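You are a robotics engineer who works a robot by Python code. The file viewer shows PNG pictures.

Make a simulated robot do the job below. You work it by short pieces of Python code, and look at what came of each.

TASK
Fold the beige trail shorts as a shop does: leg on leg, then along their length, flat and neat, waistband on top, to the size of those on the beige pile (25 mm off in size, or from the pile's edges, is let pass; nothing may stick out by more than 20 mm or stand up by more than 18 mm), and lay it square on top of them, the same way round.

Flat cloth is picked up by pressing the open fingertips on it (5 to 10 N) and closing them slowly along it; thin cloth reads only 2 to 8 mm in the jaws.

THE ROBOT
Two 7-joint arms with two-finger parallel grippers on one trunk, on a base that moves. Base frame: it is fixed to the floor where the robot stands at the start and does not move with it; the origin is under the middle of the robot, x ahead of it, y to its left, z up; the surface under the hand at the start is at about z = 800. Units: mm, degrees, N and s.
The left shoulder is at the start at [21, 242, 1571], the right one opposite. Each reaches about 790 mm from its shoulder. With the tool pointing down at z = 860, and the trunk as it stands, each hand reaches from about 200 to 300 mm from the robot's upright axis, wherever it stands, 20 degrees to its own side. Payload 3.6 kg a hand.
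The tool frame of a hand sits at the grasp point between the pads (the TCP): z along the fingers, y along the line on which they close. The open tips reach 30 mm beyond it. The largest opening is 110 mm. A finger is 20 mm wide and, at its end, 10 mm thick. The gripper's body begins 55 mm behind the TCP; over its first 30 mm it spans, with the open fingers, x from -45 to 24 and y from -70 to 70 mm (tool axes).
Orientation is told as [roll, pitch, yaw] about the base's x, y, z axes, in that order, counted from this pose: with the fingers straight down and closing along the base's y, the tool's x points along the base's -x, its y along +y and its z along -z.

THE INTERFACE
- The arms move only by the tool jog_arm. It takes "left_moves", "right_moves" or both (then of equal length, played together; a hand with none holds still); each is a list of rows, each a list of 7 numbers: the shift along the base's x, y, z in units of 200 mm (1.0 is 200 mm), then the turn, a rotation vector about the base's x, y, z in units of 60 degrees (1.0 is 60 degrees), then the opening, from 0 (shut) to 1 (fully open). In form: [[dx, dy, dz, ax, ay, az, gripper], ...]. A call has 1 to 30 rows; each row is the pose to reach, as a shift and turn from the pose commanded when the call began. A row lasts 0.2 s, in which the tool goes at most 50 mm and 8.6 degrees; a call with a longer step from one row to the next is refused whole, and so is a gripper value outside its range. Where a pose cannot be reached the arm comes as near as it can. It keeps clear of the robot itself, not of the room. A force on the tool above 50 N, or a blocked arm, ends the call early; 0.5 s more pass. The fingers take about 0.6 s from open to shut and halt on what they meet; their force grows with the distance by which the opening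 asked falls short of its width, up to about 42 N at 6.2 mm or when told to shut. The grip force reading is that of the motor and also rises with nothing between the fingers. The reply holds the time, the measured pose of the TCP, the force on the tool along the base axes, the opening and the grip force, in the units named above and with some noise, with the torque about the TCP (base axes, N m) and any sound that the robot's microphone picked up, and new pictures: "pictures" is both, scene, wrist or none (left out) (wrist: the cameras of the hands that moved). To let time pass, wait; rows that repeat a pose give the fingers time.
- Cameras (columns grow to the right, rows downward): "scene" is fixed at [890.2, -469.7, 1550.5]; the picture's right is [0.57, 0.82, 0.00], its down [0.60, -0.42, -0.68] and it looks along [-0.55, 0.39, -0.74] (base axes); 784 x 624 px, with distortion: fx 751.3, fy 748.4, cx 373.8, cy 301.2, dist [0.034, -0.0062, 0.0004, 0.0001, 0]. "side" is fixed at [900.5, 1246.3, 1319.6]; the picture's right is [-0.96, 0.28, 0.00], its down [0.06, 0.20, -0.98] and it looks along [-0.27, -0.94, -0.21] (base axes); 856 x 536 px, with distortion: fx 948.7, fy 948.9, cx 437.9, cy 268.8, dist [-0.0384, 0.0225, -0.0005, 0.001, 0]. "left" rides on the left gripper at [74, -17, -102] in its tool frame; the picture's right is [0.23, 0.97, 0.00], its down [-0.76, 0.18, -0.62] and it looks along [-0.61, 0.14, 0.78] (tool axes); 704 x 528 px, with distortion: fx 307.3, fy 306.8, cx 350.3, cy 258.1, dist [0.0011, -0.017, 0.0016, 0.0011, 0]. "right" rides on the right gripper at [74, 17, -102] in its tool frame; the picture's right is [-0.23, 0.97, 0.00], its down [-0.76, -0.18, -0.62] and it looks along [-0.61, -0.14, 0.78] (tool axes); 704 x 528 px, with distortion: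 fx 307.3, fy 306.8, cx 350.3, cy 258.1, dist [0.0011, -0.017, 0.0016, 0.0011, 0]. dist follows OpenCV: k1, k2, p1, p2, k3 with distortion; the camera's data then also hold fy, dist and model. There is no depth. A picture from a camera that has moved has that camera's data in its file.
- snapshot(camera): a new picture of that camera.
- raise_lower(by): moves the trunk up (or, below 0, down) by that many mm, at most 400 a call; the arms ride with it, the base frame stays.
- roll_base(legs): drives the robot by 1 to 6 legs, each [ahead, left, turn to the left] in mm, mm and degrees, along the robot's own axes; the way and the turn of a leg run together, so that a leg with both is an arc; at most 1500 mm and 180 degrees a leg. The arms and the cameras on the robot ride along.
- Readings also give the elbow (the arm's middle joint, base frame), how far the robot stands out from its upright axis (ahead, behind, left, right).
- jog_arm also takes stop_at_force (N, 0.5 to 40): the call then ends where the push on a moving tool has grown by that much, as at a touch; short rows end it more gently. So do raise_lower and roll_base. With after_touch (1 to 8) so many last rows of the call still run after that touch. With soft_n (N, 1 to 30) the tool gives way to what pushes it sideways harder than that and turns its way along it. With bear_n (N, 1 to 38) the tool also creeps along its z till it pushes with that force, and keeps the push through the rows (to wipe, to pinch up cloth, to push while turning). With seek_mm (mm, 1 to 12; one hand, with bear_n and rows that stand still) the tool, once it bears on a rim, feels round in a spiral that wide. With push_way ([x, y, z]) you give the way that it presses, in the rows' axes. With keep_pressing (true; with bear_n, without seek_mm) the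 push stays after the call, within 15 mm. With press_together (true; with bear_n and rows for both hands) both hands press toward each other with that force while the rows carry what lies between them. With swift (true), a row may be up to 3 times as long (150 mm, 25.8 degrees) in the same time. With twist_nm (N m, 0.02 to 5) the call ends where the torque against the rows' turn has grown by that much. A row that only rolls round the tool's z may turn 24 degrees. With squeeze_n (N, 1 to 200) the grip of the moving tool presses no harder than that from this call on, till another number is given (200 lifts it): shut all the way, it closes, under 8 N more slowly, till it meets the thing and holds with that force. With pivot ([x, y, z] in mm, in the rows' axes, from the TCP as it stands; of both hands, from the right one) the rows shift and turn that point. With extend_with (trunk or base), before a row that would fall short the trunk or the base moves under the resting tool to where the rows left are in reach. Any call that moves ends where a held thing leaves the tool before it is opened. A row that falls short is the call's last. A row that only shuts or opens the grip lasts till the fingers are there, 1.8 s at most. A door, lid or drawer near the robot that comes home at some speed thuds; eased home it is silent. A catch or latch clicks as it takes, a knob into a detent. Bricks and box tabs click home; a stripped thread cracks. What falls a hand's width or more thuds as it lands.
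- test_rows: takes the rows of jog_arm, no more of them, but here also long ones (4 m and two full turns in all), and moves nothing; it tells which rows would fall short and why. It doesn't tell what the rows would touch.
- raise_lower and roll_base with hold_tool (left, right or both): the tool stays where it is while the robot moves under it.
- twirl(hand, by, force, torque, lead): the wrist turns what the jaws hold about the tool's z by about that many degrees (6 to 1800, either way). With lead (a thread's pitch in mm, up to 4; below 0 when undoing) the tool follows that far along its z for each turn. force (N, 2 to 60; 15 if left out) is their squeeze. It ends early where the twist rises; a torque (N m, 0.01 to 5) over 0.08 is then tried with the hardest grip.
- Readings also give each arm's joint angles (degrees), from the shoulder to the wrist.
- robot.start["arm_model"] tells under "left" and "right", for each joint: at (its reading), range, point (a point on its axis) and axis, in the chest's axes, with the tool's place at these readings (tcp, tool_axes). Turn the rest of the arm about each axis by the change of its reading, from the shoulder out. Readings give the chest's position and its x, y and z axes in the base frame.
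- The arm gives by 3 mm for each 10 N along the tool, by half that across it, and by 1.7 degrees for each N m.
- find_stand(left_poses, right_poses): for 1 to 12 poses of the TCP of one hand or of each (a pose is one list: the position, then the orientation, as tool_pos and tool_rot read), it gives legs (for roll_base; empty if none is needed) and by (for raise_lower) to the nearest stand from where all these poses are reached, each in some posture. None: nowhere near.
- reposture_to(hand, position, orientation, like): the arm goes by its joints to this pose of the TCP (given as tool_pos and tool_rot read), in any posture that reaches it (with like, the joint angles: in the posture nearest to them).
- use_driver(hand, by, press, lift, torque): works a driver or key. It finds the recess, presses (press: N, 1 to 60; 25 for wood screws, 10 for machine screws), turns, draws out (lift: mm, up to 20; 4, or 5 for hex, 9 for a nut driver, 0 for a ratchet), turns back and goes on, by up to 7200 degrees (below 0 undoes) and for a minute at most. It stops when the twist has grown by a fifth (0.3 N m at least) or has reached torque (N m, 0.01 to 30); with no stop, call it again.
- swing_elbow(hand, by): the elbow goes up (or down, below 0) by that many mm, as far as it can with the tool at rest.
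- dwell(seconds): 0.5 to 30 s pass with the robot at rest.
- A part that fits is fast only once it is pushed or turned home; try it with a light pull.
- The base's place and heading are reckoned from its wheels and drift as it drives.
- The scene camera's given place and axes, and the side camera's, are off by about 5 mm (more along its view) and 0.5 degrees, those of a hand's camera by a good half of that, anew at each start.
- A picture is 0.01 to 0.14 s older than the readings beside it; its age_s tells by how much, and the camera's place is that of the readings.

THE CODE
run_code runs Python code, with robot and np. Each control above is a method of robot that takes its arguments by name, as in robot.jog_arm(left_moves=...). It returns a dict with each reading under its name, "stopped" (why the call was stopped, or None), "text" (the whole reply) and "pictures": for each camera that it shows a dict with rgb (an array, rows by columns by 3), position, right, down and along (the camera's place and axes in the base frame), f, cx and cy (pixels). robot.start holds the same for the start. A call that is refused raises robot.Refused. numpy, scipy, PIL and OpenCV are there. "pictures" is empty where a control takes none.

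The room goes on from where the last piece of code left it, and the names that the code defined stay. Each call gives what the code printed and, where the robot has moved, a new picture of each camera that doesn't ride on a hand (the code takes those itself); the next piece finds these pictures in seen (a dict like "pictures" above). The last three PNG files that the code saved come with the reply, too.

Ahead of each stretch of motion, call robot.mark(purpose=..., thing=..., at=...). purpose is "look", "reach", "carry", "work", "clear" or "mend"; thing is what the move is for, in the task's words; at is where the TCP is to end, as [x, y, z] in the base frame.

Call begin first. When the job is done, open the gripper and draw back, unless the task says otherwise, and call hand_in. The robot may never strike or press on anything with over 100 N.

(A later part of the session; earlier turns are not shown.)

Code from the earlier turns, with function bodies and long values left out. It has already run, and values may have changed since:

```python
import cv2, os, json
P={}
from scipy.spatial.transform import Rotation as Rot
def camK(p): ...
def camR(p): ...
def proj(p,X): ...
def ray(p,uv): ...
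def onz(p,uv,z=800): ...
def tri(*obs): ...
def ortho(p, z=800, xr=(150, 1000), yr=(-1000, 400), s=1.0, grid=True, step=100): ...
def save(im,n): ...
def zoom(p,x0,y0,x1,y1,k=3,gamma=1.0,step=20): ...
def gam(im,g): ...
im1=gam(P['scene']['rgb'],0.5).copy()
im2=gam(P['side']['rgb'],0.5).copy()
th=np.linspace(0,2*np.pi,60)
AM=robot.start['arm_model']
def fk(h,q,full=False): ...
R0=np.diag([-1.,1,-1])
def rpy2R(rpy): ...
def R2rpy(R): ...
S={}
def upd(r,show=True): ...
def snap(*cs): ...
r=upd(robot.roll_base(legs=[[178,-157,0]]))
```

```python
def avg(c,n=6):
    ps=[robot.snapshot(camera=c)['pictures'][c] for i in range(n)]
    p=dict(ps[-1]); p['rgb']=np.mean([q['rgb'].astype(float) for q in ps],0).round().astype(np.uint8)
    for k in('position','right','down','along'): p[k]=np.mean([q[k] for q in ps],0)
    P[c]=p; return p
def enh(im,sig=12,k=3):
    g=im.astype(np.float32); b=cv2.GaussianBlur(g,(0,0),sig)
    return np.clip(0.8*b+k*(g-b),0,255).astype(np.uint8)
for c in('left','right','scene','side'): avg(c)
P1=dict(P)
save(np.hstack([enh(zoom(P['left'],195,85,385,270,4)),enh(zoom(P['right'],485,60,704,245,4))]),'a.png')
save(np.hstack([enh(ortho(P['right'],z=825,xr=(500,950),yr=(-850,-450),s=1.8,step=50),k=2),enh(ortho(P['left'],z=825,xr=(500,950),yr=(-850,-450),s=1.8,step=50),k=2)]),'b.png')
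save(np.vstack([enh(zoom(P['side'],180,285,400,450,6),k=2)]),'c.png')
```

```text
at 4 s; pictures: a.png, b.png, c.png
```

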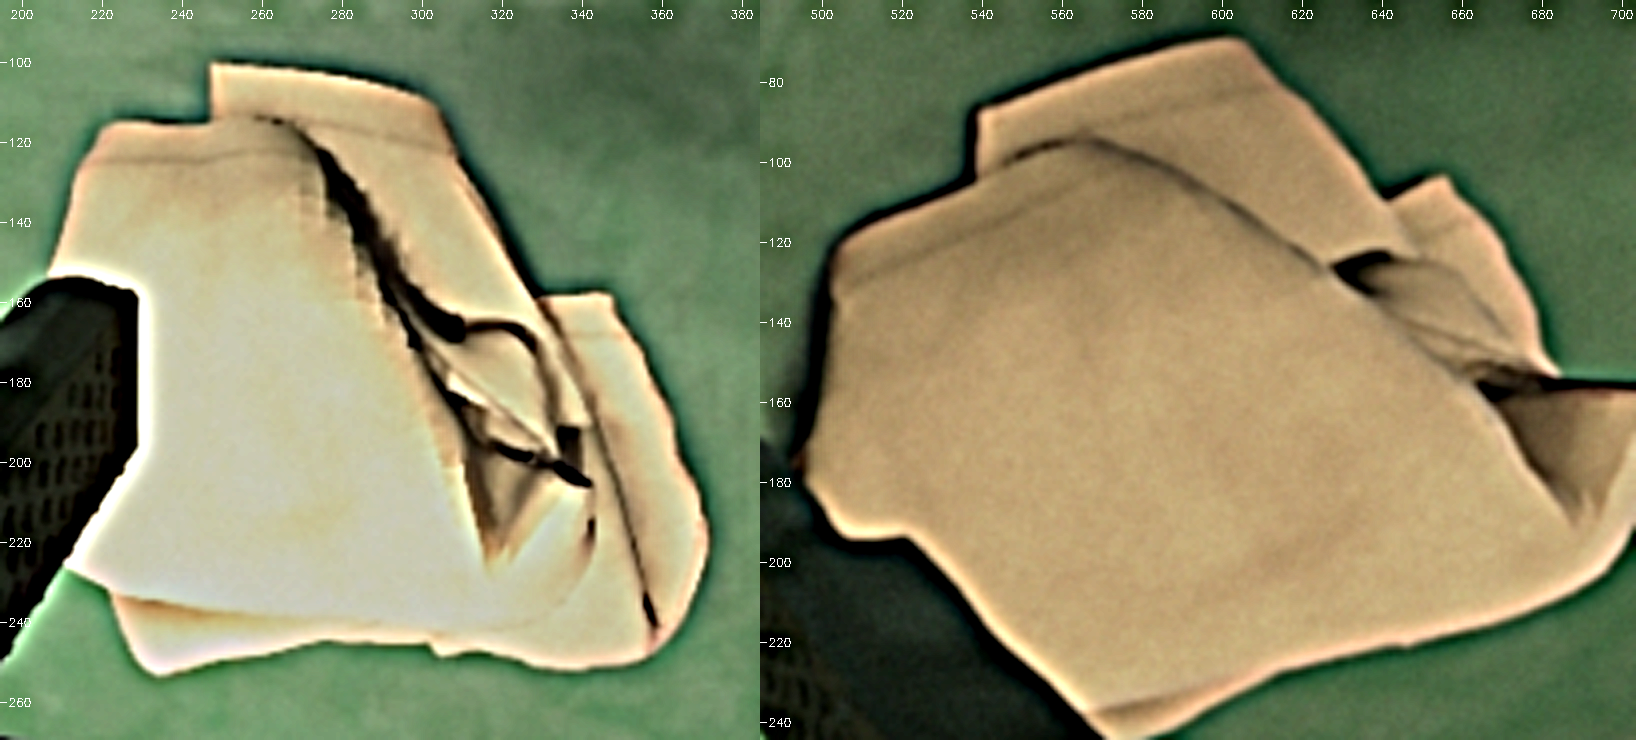

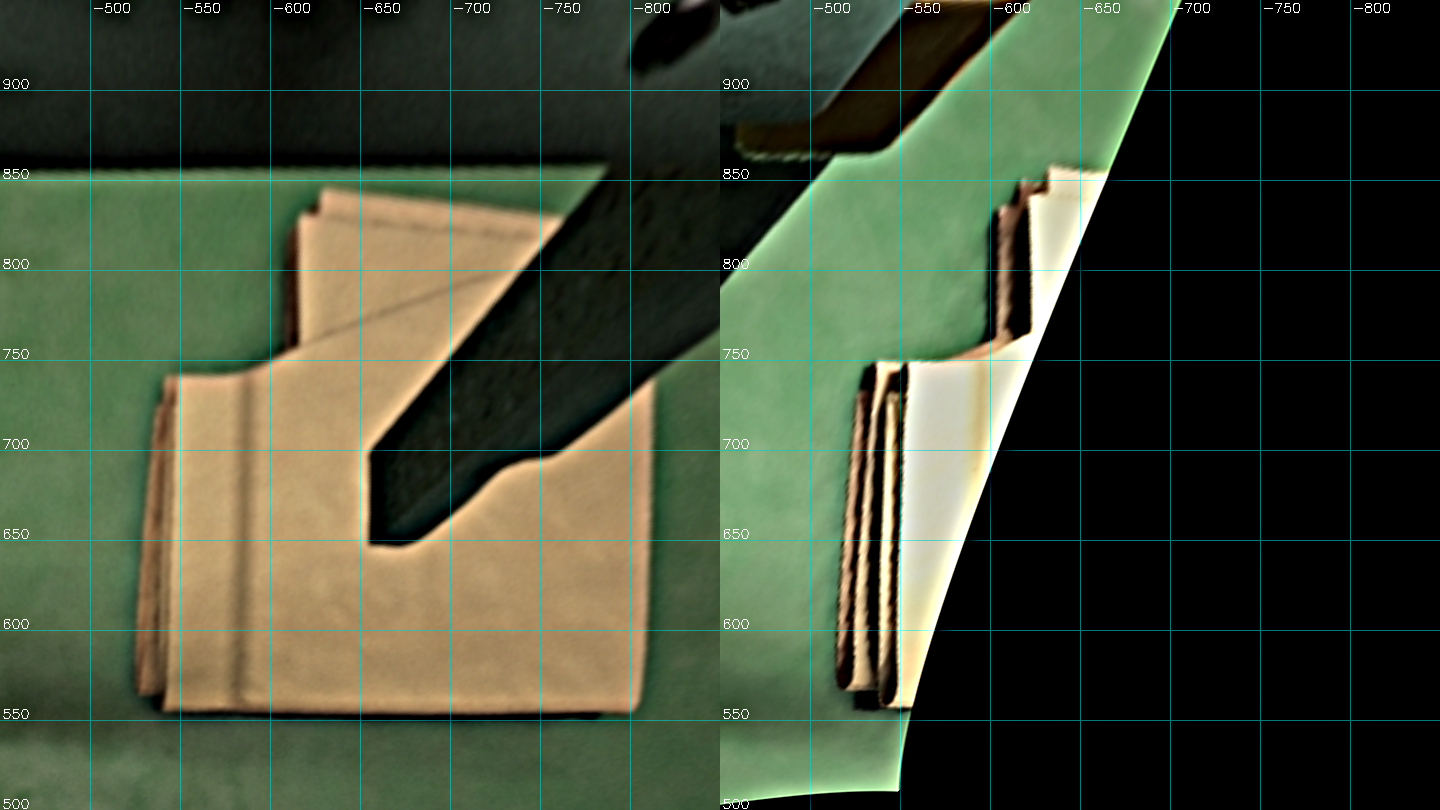

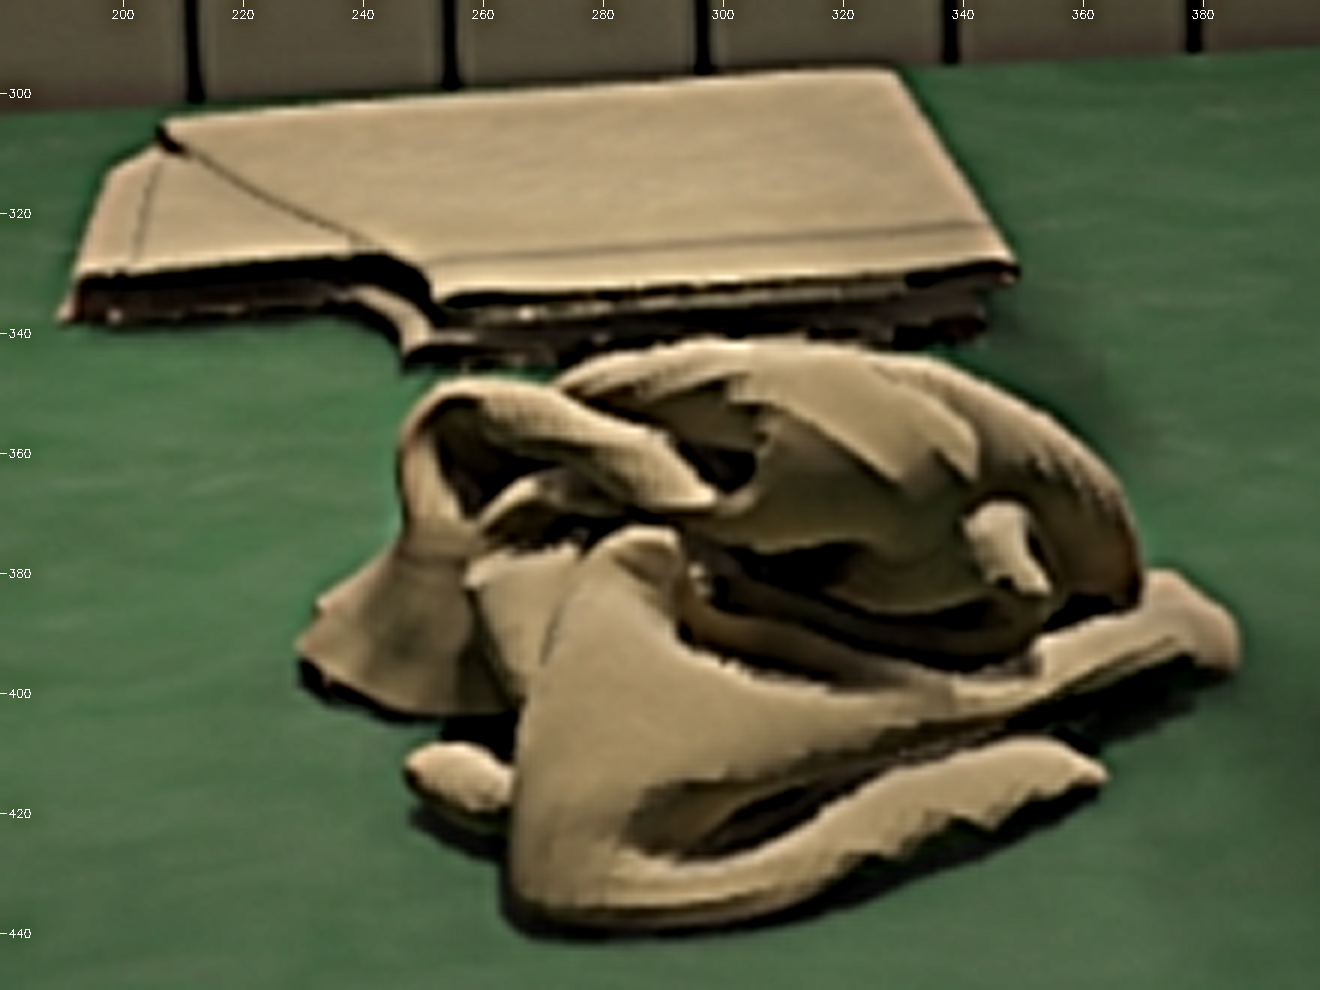

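```python
avg('scene',12); avg('side',12); avg('left',12)
def enhg(im,sig=10,k=6):
    g=cv2.cvtColor(im,cv2.COLOR_RGB2GRAY).astype(np.float32)+8; b=cv2.GaussianBlur(g,(0,0),sig)
    o=np.clip(128+128*k*(g/b-1),0,255).astype(np.uint8); return np.dstack([o]*3)
z=zoom(P['scene'],350,440,650,624,5)
save(cv2.addWeighted(z,0.5,enhg(z,14,8),0.5,0),'a.png')
z=zoom(P['side'],220,330,400,450,8)
save(cv2.addWeighted(gam(z,0.6),0.6,enhg(z,16,4),0.4,0),'b.png')
z=zoom(P['left'],195,85,385,270,6)
save(cv2.addWeighted(z,0.5,enhg(z,14,12),0.5,0),'c.png')
print('B',tri((P['left'],(247.5,100.5)),(P['right'],(539,87)),(P['scene'],(369,508))))
print('C',tri((P['left'],(347,158)),(P['right'],(655,104)),(P['side'],(363,413))))
print('D',tri((P['scene'],(594,620)),(P['side'],(247,412))))
print('E',tri((P['left'],(235,254)),(P['right'],(576,246))), onz(P['side'],[(229,392),(232,385)],795))
print('pile',tri((P['left'],(12,40)),(P['right'],(298,134)),(P['side'],(349,329))))
```

```text
B (array([ 573.3, -259. ,  804.2]), [array([1.5, 0.4]), array([1.9, 0.7]), array([-3.2,  1.3])])
C (array([ 622.8, -115.6,  796.8]), [array([-1.1,  0.9]), array([0.4, 1.1]), array([1.9, 0.8])])
D (array([ 796.7, -145.2,  807.5]), [array([2.2, 2.8]), array([ 2. , -0.5])])
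E (array([ 738.6, -243. ,  909.1]), [array([ 1.6, -6.8]), array([1.5, 8.2])]) [[ 817.6 -281.   795. ]
 [ 810.2 -315.8  795. ]]
pile (array([ 560.8, -545.1,  813.5]), [array([3.4, 1.6]), array([-2.1,  2.2]), array([ 1.8, -0.5])])
at 4 s; pictures: a.png, b.png, c.png
```

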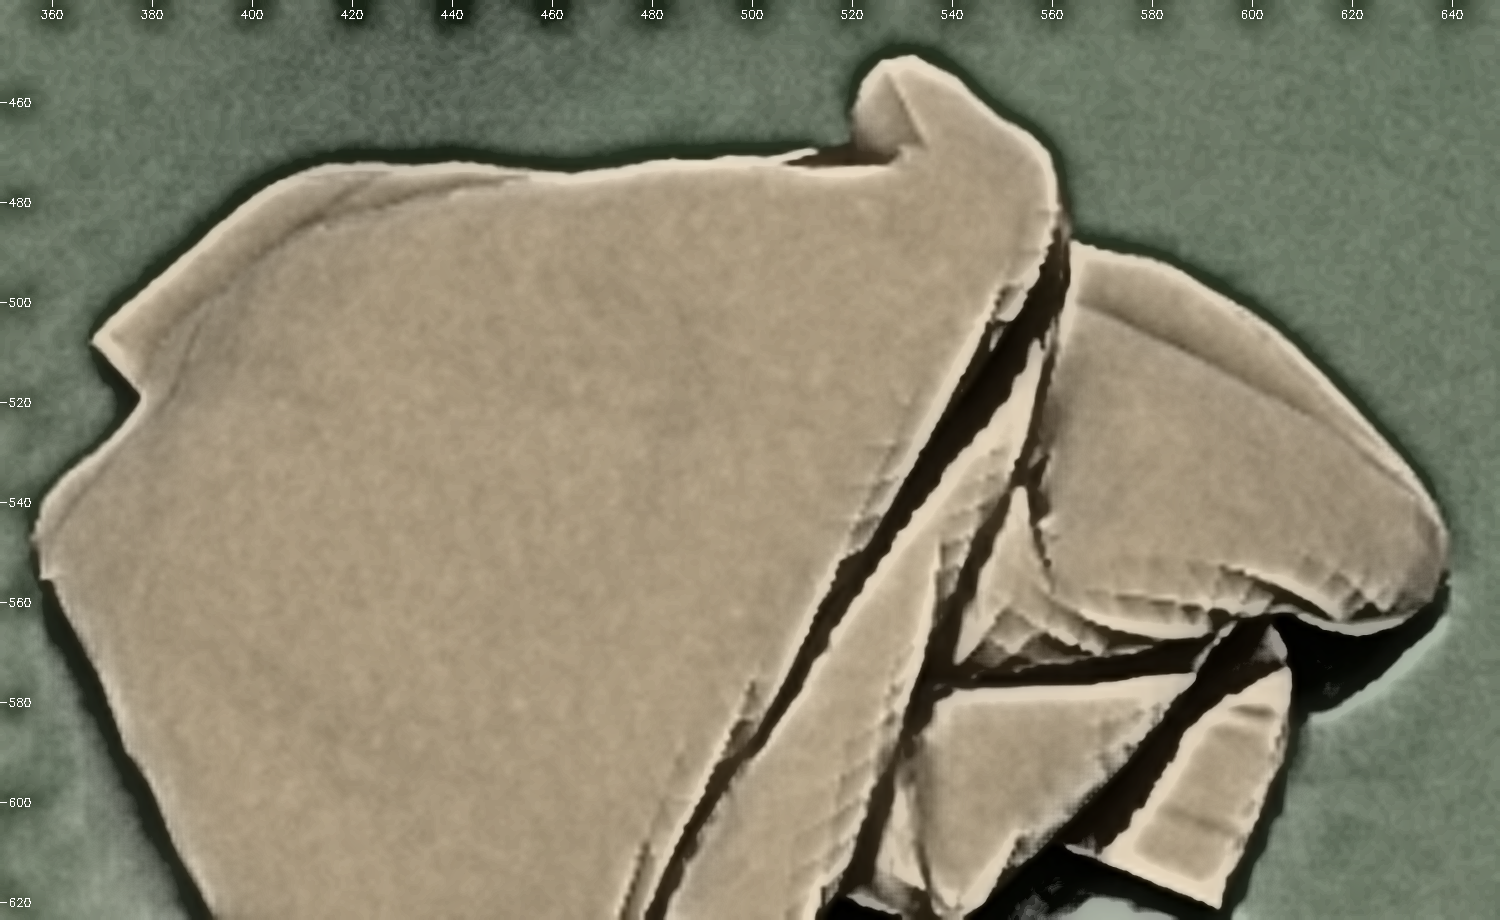

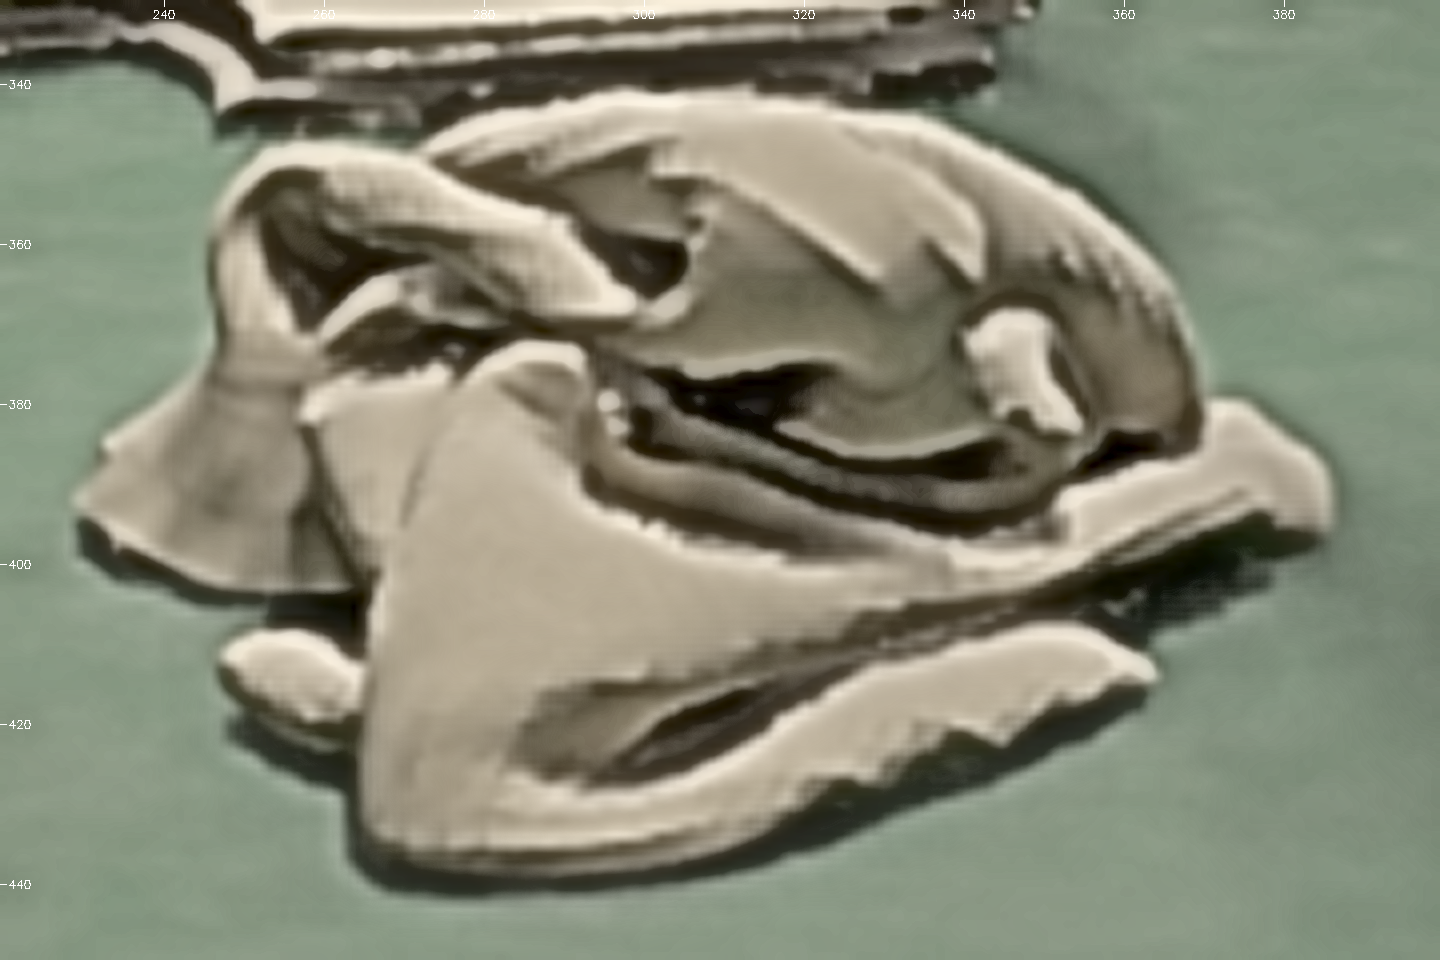

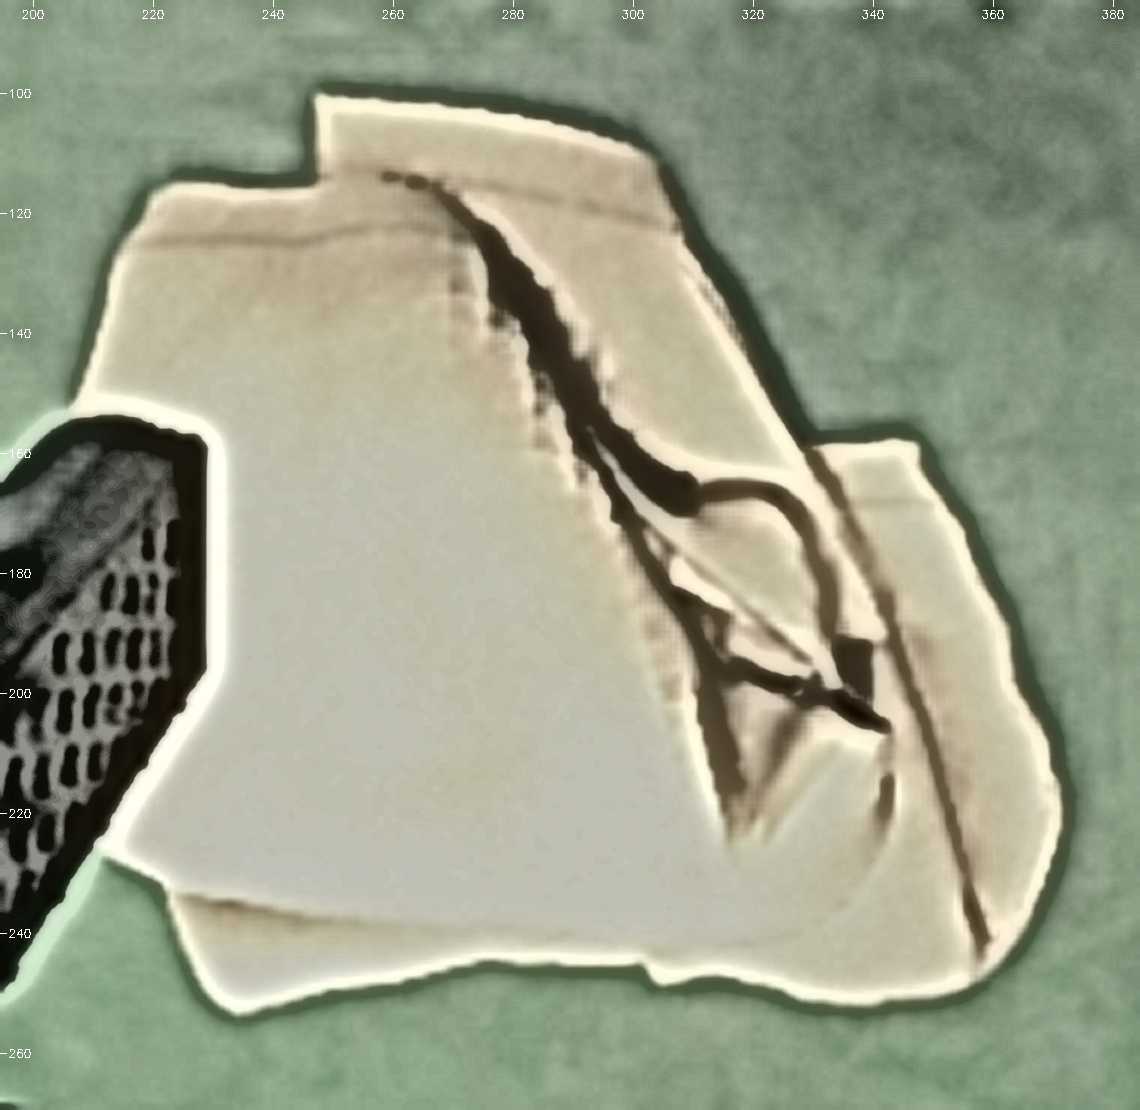

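```python
from scipy.interpolate import PchipInterpolator
from scipy.spatial.transform import RotationSpline, Slerp
from scipy.optimize import least_squares
G={'left':1.0,'right':1.0}
def pose(h): return np.array(S[h+'_tool_pos'],float), rpy2R(S[h+'_tool_rot'])
def ori(yaw=0,pitch=0,roll=0):
    # pitch>0: fingers lean toward the hand's own 'ahead'; roll>0: fingers lean toward its left
    return Rot.from_euler('z',yaw,degrees=True).as_matrix()@Rot.from_euler('y',-pitch,degrees=True).as_matrix()@Rot.from_euler('x',roll,degrees=True).as_matrix()@R0
def lean(R,dirdeg,ang):
    # lean the fingers toward compass direction dirdeg by ang
    a=np.radians(dirdeg); ax=np.array([np.sin(a),-np.cos(a),0])
    return Rot.from_rotvec(ax*np.radians(ang)).as_matrix()@R
def plan(wps,vmax=40,wmax=7.5,ease=True,minrows=1):
    # wps: {hand:[(pos,R,grip),...]} same count per hand; returns rows per hand
    hs=list(wps); n=len(wps[hs[0]]); D={}
    for h in hs:
        p,R=pose(h); ps=[p];Rs=[R];gs=[G[h]]
        for w in wps[h]:
            ps.append(ps[-1] if w[0] is None else np.array(w[0],float)); Rs.append(Rs[-1] if w[1] is None else w[1]); gs.append(gs[-1] if len(w)<3 or w[2] is None else w[2])
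        D[h]=(np.array(ps),Rot.from_matrix(np.array(Rs)),np.array(gs))
    seg=np.full(n,0.3)
    for h in hs:
        ps,Rs,gs=D[h]
        seg=np.maximum(seg,np.maximum(np.linalg.norm(np.diff(ps,axis=0),axis=1)/vmax,np.degrees((Rs[1:]*Rs[:-1].inv()).magnitude())/wmax))
    T=np.r_[0,np.cumsum(seg)]
    N=max(minrows,int(np.ceil(T[-1]*(1.15 if ease else 1)-1e-6)))
    while True:
        u=np.arange(1,N+1)/N
        if ease: u=u-0.5*np.sin(2*np.pi*u)/(2*np.pi)
        t=np.clip(u*T[-1],0,T[-1]); out={}; ok=True
        for h in hs:
            ps,Rs,gs=D[h]
            pp=PchipInterpolator(T,ps)(t); rr=Slerp(T,Rs)(t); gg=np.interp(t,T,gs)
            out[h]=np.c_[(pp-ps[0])/200,np.degrees((rr*Rs[0].inv()).as_rotvec())/60,np.clip(gg,0,1)]
            dp=np.linalg.norm(np.diff(np.vstack([ps[0],pp]),axis=0),axis=1).max()
            ra=Rot.concatenate([Rs[0],rr]); dr=np.degrees((ra[1:]*ra[:-1].inv()).magnitude()).max()
            if dp>49 or dr>8.4: ok=False
        if ok: return out
        N+=1
def test(wps,**k):
    rows=plan(wps,**k); n=len(next(iter(rows.values())))
    idx=np.unique(np.linspace(0,n-1,min(n,30)).round().astype(int))
    r=robot.test_rows(**{h+'_moves':v[idx].tolist() for h,v in rows.items()}); print(n,'rows:',r['text']); return r
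def go(wps,vmax=40,wmax=7.5,ease=True,minrows=1,hold=0,show=True,**kw):
    rows=plan(wps,vmax,wmax,ease,minrows)
    if hold: rows={h:np.vstack([v]+[v[-1:]]*hold) for h,v in rows.items()}
    n=len(next(iter(rows.values()))); k=int(np.ceil(n/30)); cuts=np.linspace(0,n,k+1).round().astype(int)
    for a,b in zip(cuts[:-1],cuts[1:]):
        args={}
        for h,v in rows.items():
            w=v[a:b].copy()
            if a>0:
                w[:,:3]-=v[a-1,:3]
                w[:,3:6]=np.degrees((Rot.from_rotvec(np.radians(w[:,3:6]*60))*Rot.from_rotvec(np.radians(v[a-1,3:6]*60)).inv()).as_rotvec())/60
            args[h+'_moves']=w.tolist(); G[h]=float(w[-1,6])
        r=robot.jog_arm(**args,pictures='none',**kw); upd(r,False)
        if r['stopped']: break
    upd(r,show); return r
def ik(h,p,R,base,zc,q0=None,n=12,seed=0):
    # best-margin solution for base=(x,y,heading), chest height zc
    Rb=Rot.from_euler('z',base[2],degrees=True).as_matrix(); pc=Rb.T@(np.array(p)-[base[0]+2,base[1],zc]); Rc=Rb.T@R
    rg=np.array(AM[h]['range']); rng=np.random.default_rng(seed); res=[]
    q0=np.array(S[h+'_joint angles']) if q0 is None else np.array(q0)
    for i in range(n):
        s=np.clip(q0+(rng.normal(0,40,7) if i else 0),rg[:,0]+1,rg[:,1]-1)
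        def f(q):
            T,A=fk(h,q); return np.r_[T-pc,300*Rot.from_matrix(A@Rc.T).as_rotvec(),0.01*(q-q0)]
        o=least_squares(f,s,bounds=(rg[:,0],rg[:,1]),max_nfev=60); e=np.linalg.norm(o.fun[:6])
        res.append((round(e,0),np.abs(o.x-q0).sum(),o.x))
        if e<0.5: break
    res.sort(key=lambda a:a[:2]); return res[0][0],res[0][2].round()
for z in(800,810):
    print(z,onz(P['scene'],[(594,620),(607,572),(562,608),(590,585),(588,575),(545,620),(570,598)],z))
print(onz(P['scene'],[(588,575),(545,620),(570,598)],835))
print(ik('left',[780,-130,820],ori(-50),(190,-158,-25),1230))
print(ik('left',[770,-120,930],ori(-50),(190,-158,-25),1230))
print(ik('left',[620,-150,1450],ori(-40,70),(190,-158,-25),1230))
print(ik('right',[450,-520,1000],ori(0),(190,-158,-25),1230))
```

```text
800 [[ 792.8 -141.7  800. ]
 [ 767.   -96.   800. ]
 [ 767.1 -159.   800. ]
 [ 766.6 -119.8  800. ]
 [ 758.3 -114.   800. ]
 [ 766.  -180.7  800. ]
 [ 764.6 -145.5  800. ]]
810 [[ 794.1 -146.   810. ]
 [ 768.7 -101.   810. ]
 [ 768.7 -163.1  810. ]
 [ 768.3 -124.5  810. ]
 [ 760.1 -118.8  810. ]
 [ 767.6 -184.5  810. ]
 [ 766.2 -149.9  810. ]]
[[ 764.5 -130.6  835. ]
 [ 771.8 -194.2  835. ]
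 [ 770.4 -160.7  835. ]]
(np.float64(0.0), array([  47.,   25.,  -47.,   60.,   80., -105.,   29.]))
(np.float64(0.0), array([  49.,   30.,  -39.,   78.,   98., -133.,   50.]))
(np.float64(0.0), array([ 101.,   39.,  -34.,  122.,  117., -136.,  101.]))
(np.float64(17.0), array([ 42.,  36., -38., 116., 164., 164., 133.]))
at 4 s; pictures: none, as the robot has not moved
```

```python
robot.mark(purpose='reach',thing='beige trail shorts',at=[775,-125,940])
r=upd(robot.roll_base(legs=[[12,0,-25]]))
W={'left':[([775,-125,1280],ori(-55),0.45)],'right':[([470,-500,1340],ori(0,35),0.6)]}
test(W)
print(robot.test_rows(left_moves=[[2.5,0,0,0,0,0,1]])['text'])
```

```text
stopped None t 5.3
left [516.8, -284.4, 1150.0] [-0.2, -0.5, -24.8] F [-0.1, 0.2, 0.2] w 110.1 g 0.0 q [32.3, 10.8, -61.2, 93.4, 76.0, -123.3, 105.1]
right [381.4, -595.6, 1095.6] [-0.5, 0.0, -25.2] F [0.0, 0.3, 0.1] w 110.1 g 0.1 q [5.5, -0.8, 13.2, 95.1, 134.0, 124.5, 123.0]
base [190.8, -160.0, -24.9] chest [189.8, -160.6, 1571.1]
10 rows: every row is in reach
left hand would fall short: row 1 (row 1: the arm is stretched; short by 258.0 mm and 0.0 degrees; no clear posture reaches the last pose from here; it does with the base 200.0 mm ahead and 0.0 to the left and the trunk moved by -300.0; with extend_with the robot looks for a place from which the rows are in reach)
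at 5 s; pictures: scene, side
```

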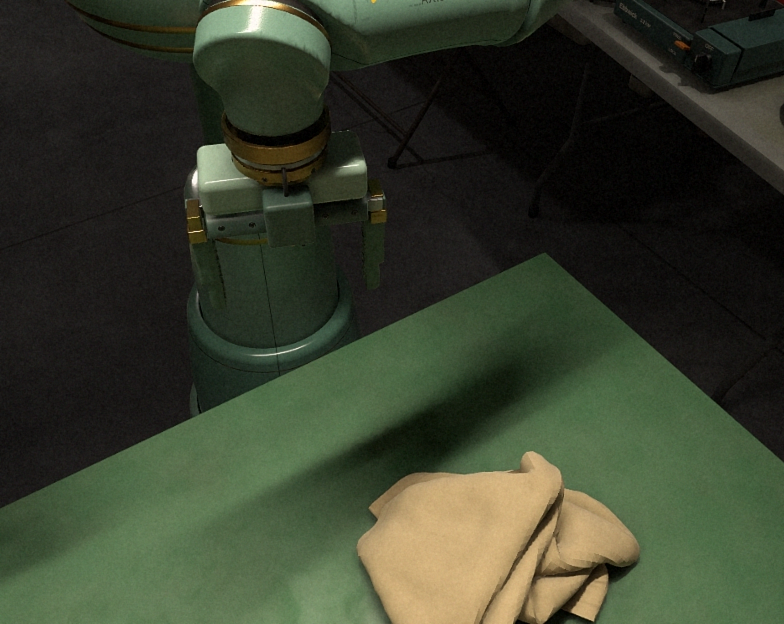

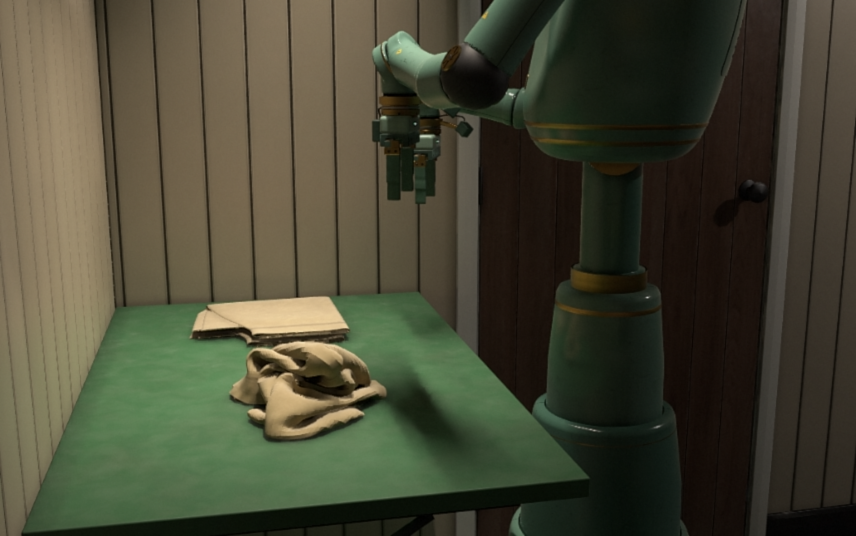

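```python
r=go(W)
avg('left'); avg('right'); P2=dict(P)
assert np.linalg.norm(pose('left')[0]-[775,-125,1280])<15
r=upd(robot.raise_lower(by=-335))
avg('left'); avg('right'); avg('scene'); P3=dict(P)
z=zoom(P2['left'],150,0,550,260,3.5); save(cv2.addWeighted(z,0.7,enhg(z,14,8),0.3,0),'a.png')
z=zoom(P3['left'],0,0,704,350,2); save(cv2.addWeighted(z,0.7,enhg(z,14,8),0.3,0),'b.png')
save(zoom(P2['right'],0,0,704,350,2),'c.png')
```

```text
stopped None t 8.4
left [774.9, -125.2, 1279.2] [0.0, -0.1, -55.0] F [0.2, 0.3, 0.1] w 48.9 g 0.1 q [51.5, 31.2, -40.9, 77.0, 99.5, -131.6, 44.6]
right [470.6, -500.6, 1339.8] [0.0, -34.7, -0.2] F [1.4, -0.5, 0.3] w 64.8 g 0.1 q [12.8, 2.9, -3.4, 133.7, 137.3, 147.0, 110.5]
base [190.8, -160.0, -24.9] chest [189.6, -161.8, 1570.7]
stopped None t 13.0
left [774.7, -124.9, 946.0] [-0.1, 0.2, -55.0] F [0.1, 0.2, 0.0] w 48.9 g 0.1 q [65.8, 44.1, -62.5, 88.8, 107.5, -116.3, 47.6]
right [470.6, -500.4, 1005.5] [-0.1, -34.8, -0.1] F [1.4, -0.6, 0.3] w 64.8 g 0.0 q [14.1, 5.9, -4.9, 141.6, 136.2, 150.9, 111.5]
base [190.8, -160.1, -24.9] chest [223.3, -177.6, 1236.7]
at 13 s; pictures: scene, side, a.png, b.png, c.png
```

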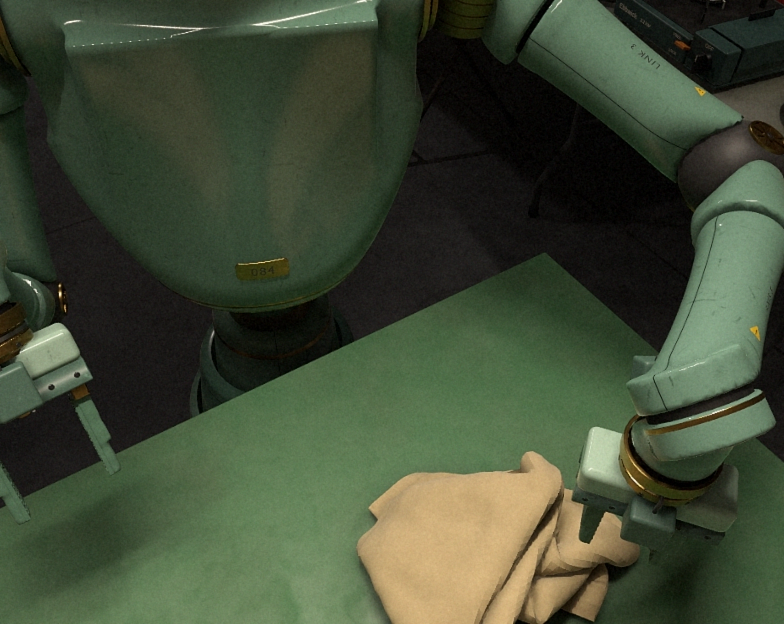

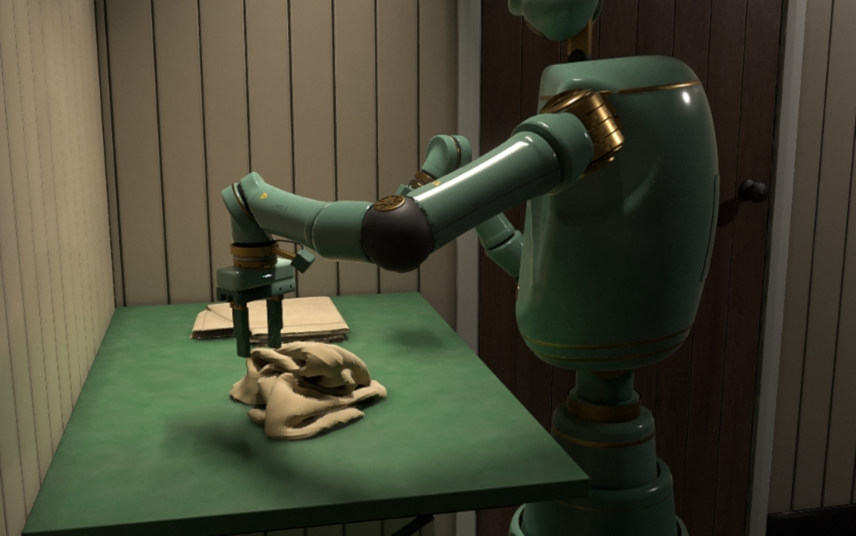

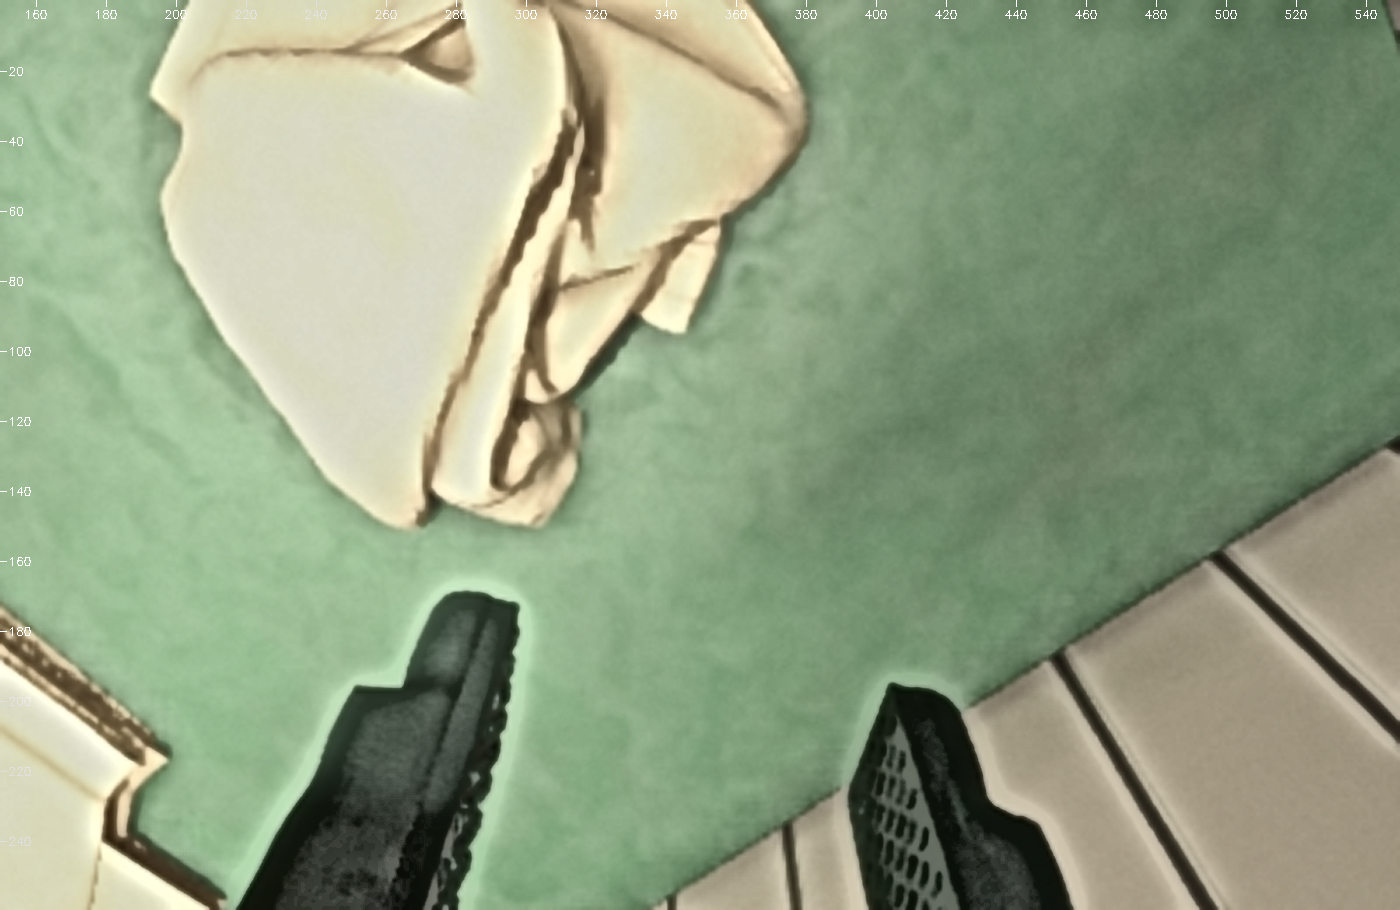

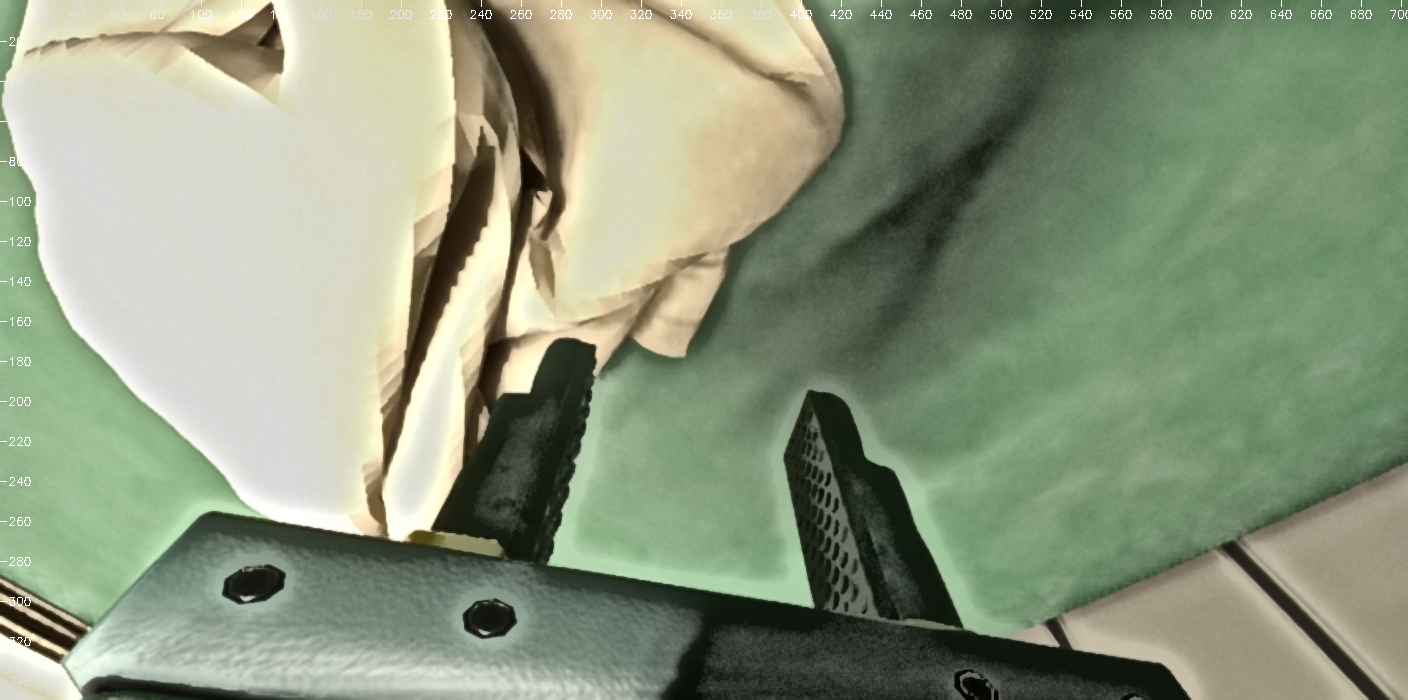

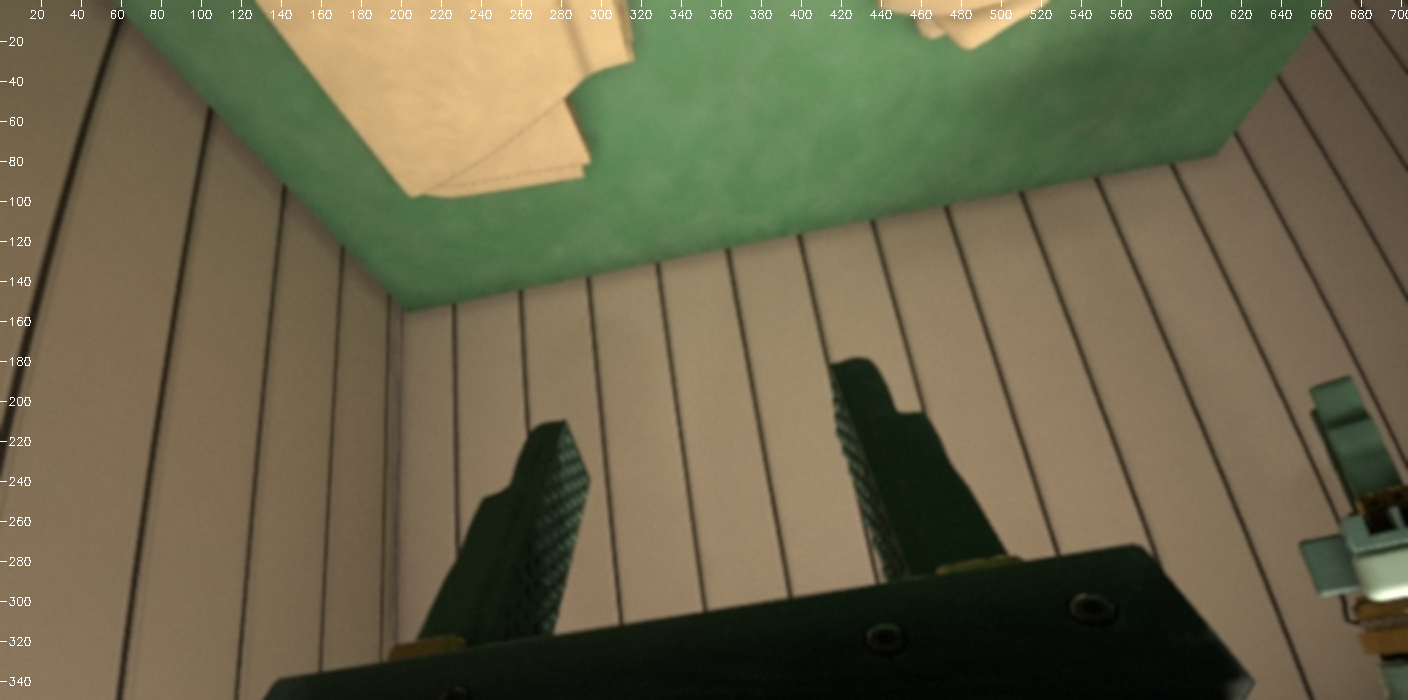

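```python
print(S['chest axes'])
z=zoom(P3['left'],250,90,400,220,7,step=10); z2=zoom(P2['left'],290,45,370,119,12,step=10)
save(np.hstack([cv2.addWeighted(z,0.7,enhg(z,14,10),0.3,0)[:880],cv2.addWeighted(z2,0.7,enhg(z2,14,10),0.3,0)[:880]]),'a.png')
print('corner',tri((P3['left'],(341.5,177)),(P2['left'],(345,94))),tri((P3['left'],(341.5,177)),(P2['left'],(345,94)),(P1['scene'],(594,620)),(P1['side'],(247,412))))
print('side end',tri((P3['left'],(362,132)),(P2['left'],(355,68)),(P1['scene'],(607,572))))
print('top end',tri((P3['left'],(316,167)),(P2['left'],(332,89)),(P1['scene'],(562,608))))
print('tri tip',tri((P2['left'],(346,67)),(P1['scene'],(588,575))))
print('E',tri((P2['left'],(304,149)),(P1['left'],(235,254)),(P1['side'],(232,385))))
print('F',tri((P2['left'],(268,150)),(P1['left'],(211,226))))
save(ortho(P2['left'],z=805,xr=(650,880),yr=(-350,-20),s=3.5,step=20),'b.png')
```

```text
[[0.9002, -0.4223, -0.1064], [0.4247, 0.9053, -0.0001], [0.0964, -0.0451, 0.9943]]
corner (array([ 789.9, -149.5,  807.7]), [array([-1.5, -0.1]), array([0.8, 0. ])]) (array([ 793.4, -148.3,  806.6]), [array([2.5, 1.5]), array([2.7, 1.1]), array([-2.9,  2.1]), array([ 4. , -0.8])])
side end (array([ 770.5, -110.3,  827.2]), [array([-0.5,  1.2]), array([ 1. , -0.4]), array([-1.2, -0.4])])
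top end (array([ 769.5, -160.6,  805.3]), [array([-3. , -0.3]), array([ 0.6, -0.4]), array([1.6, 1. ])])
tri tip (array([ 760.9, -121.9,  816.3]), [array([0.2, 0.1]), array([-0.3, -0.2])])
E (array([ 813.4, -265.7,  819.9]), [array([3.5, 3.8]), array([ 2.9, -6.7]), array([-0.4, -4.7])])
F (array([ 759.4, -302.3,  845.9]), [array([ 0.7, -0.9]), array([-1.3,  0.2])])
at 13 s; pictures: b.png
```

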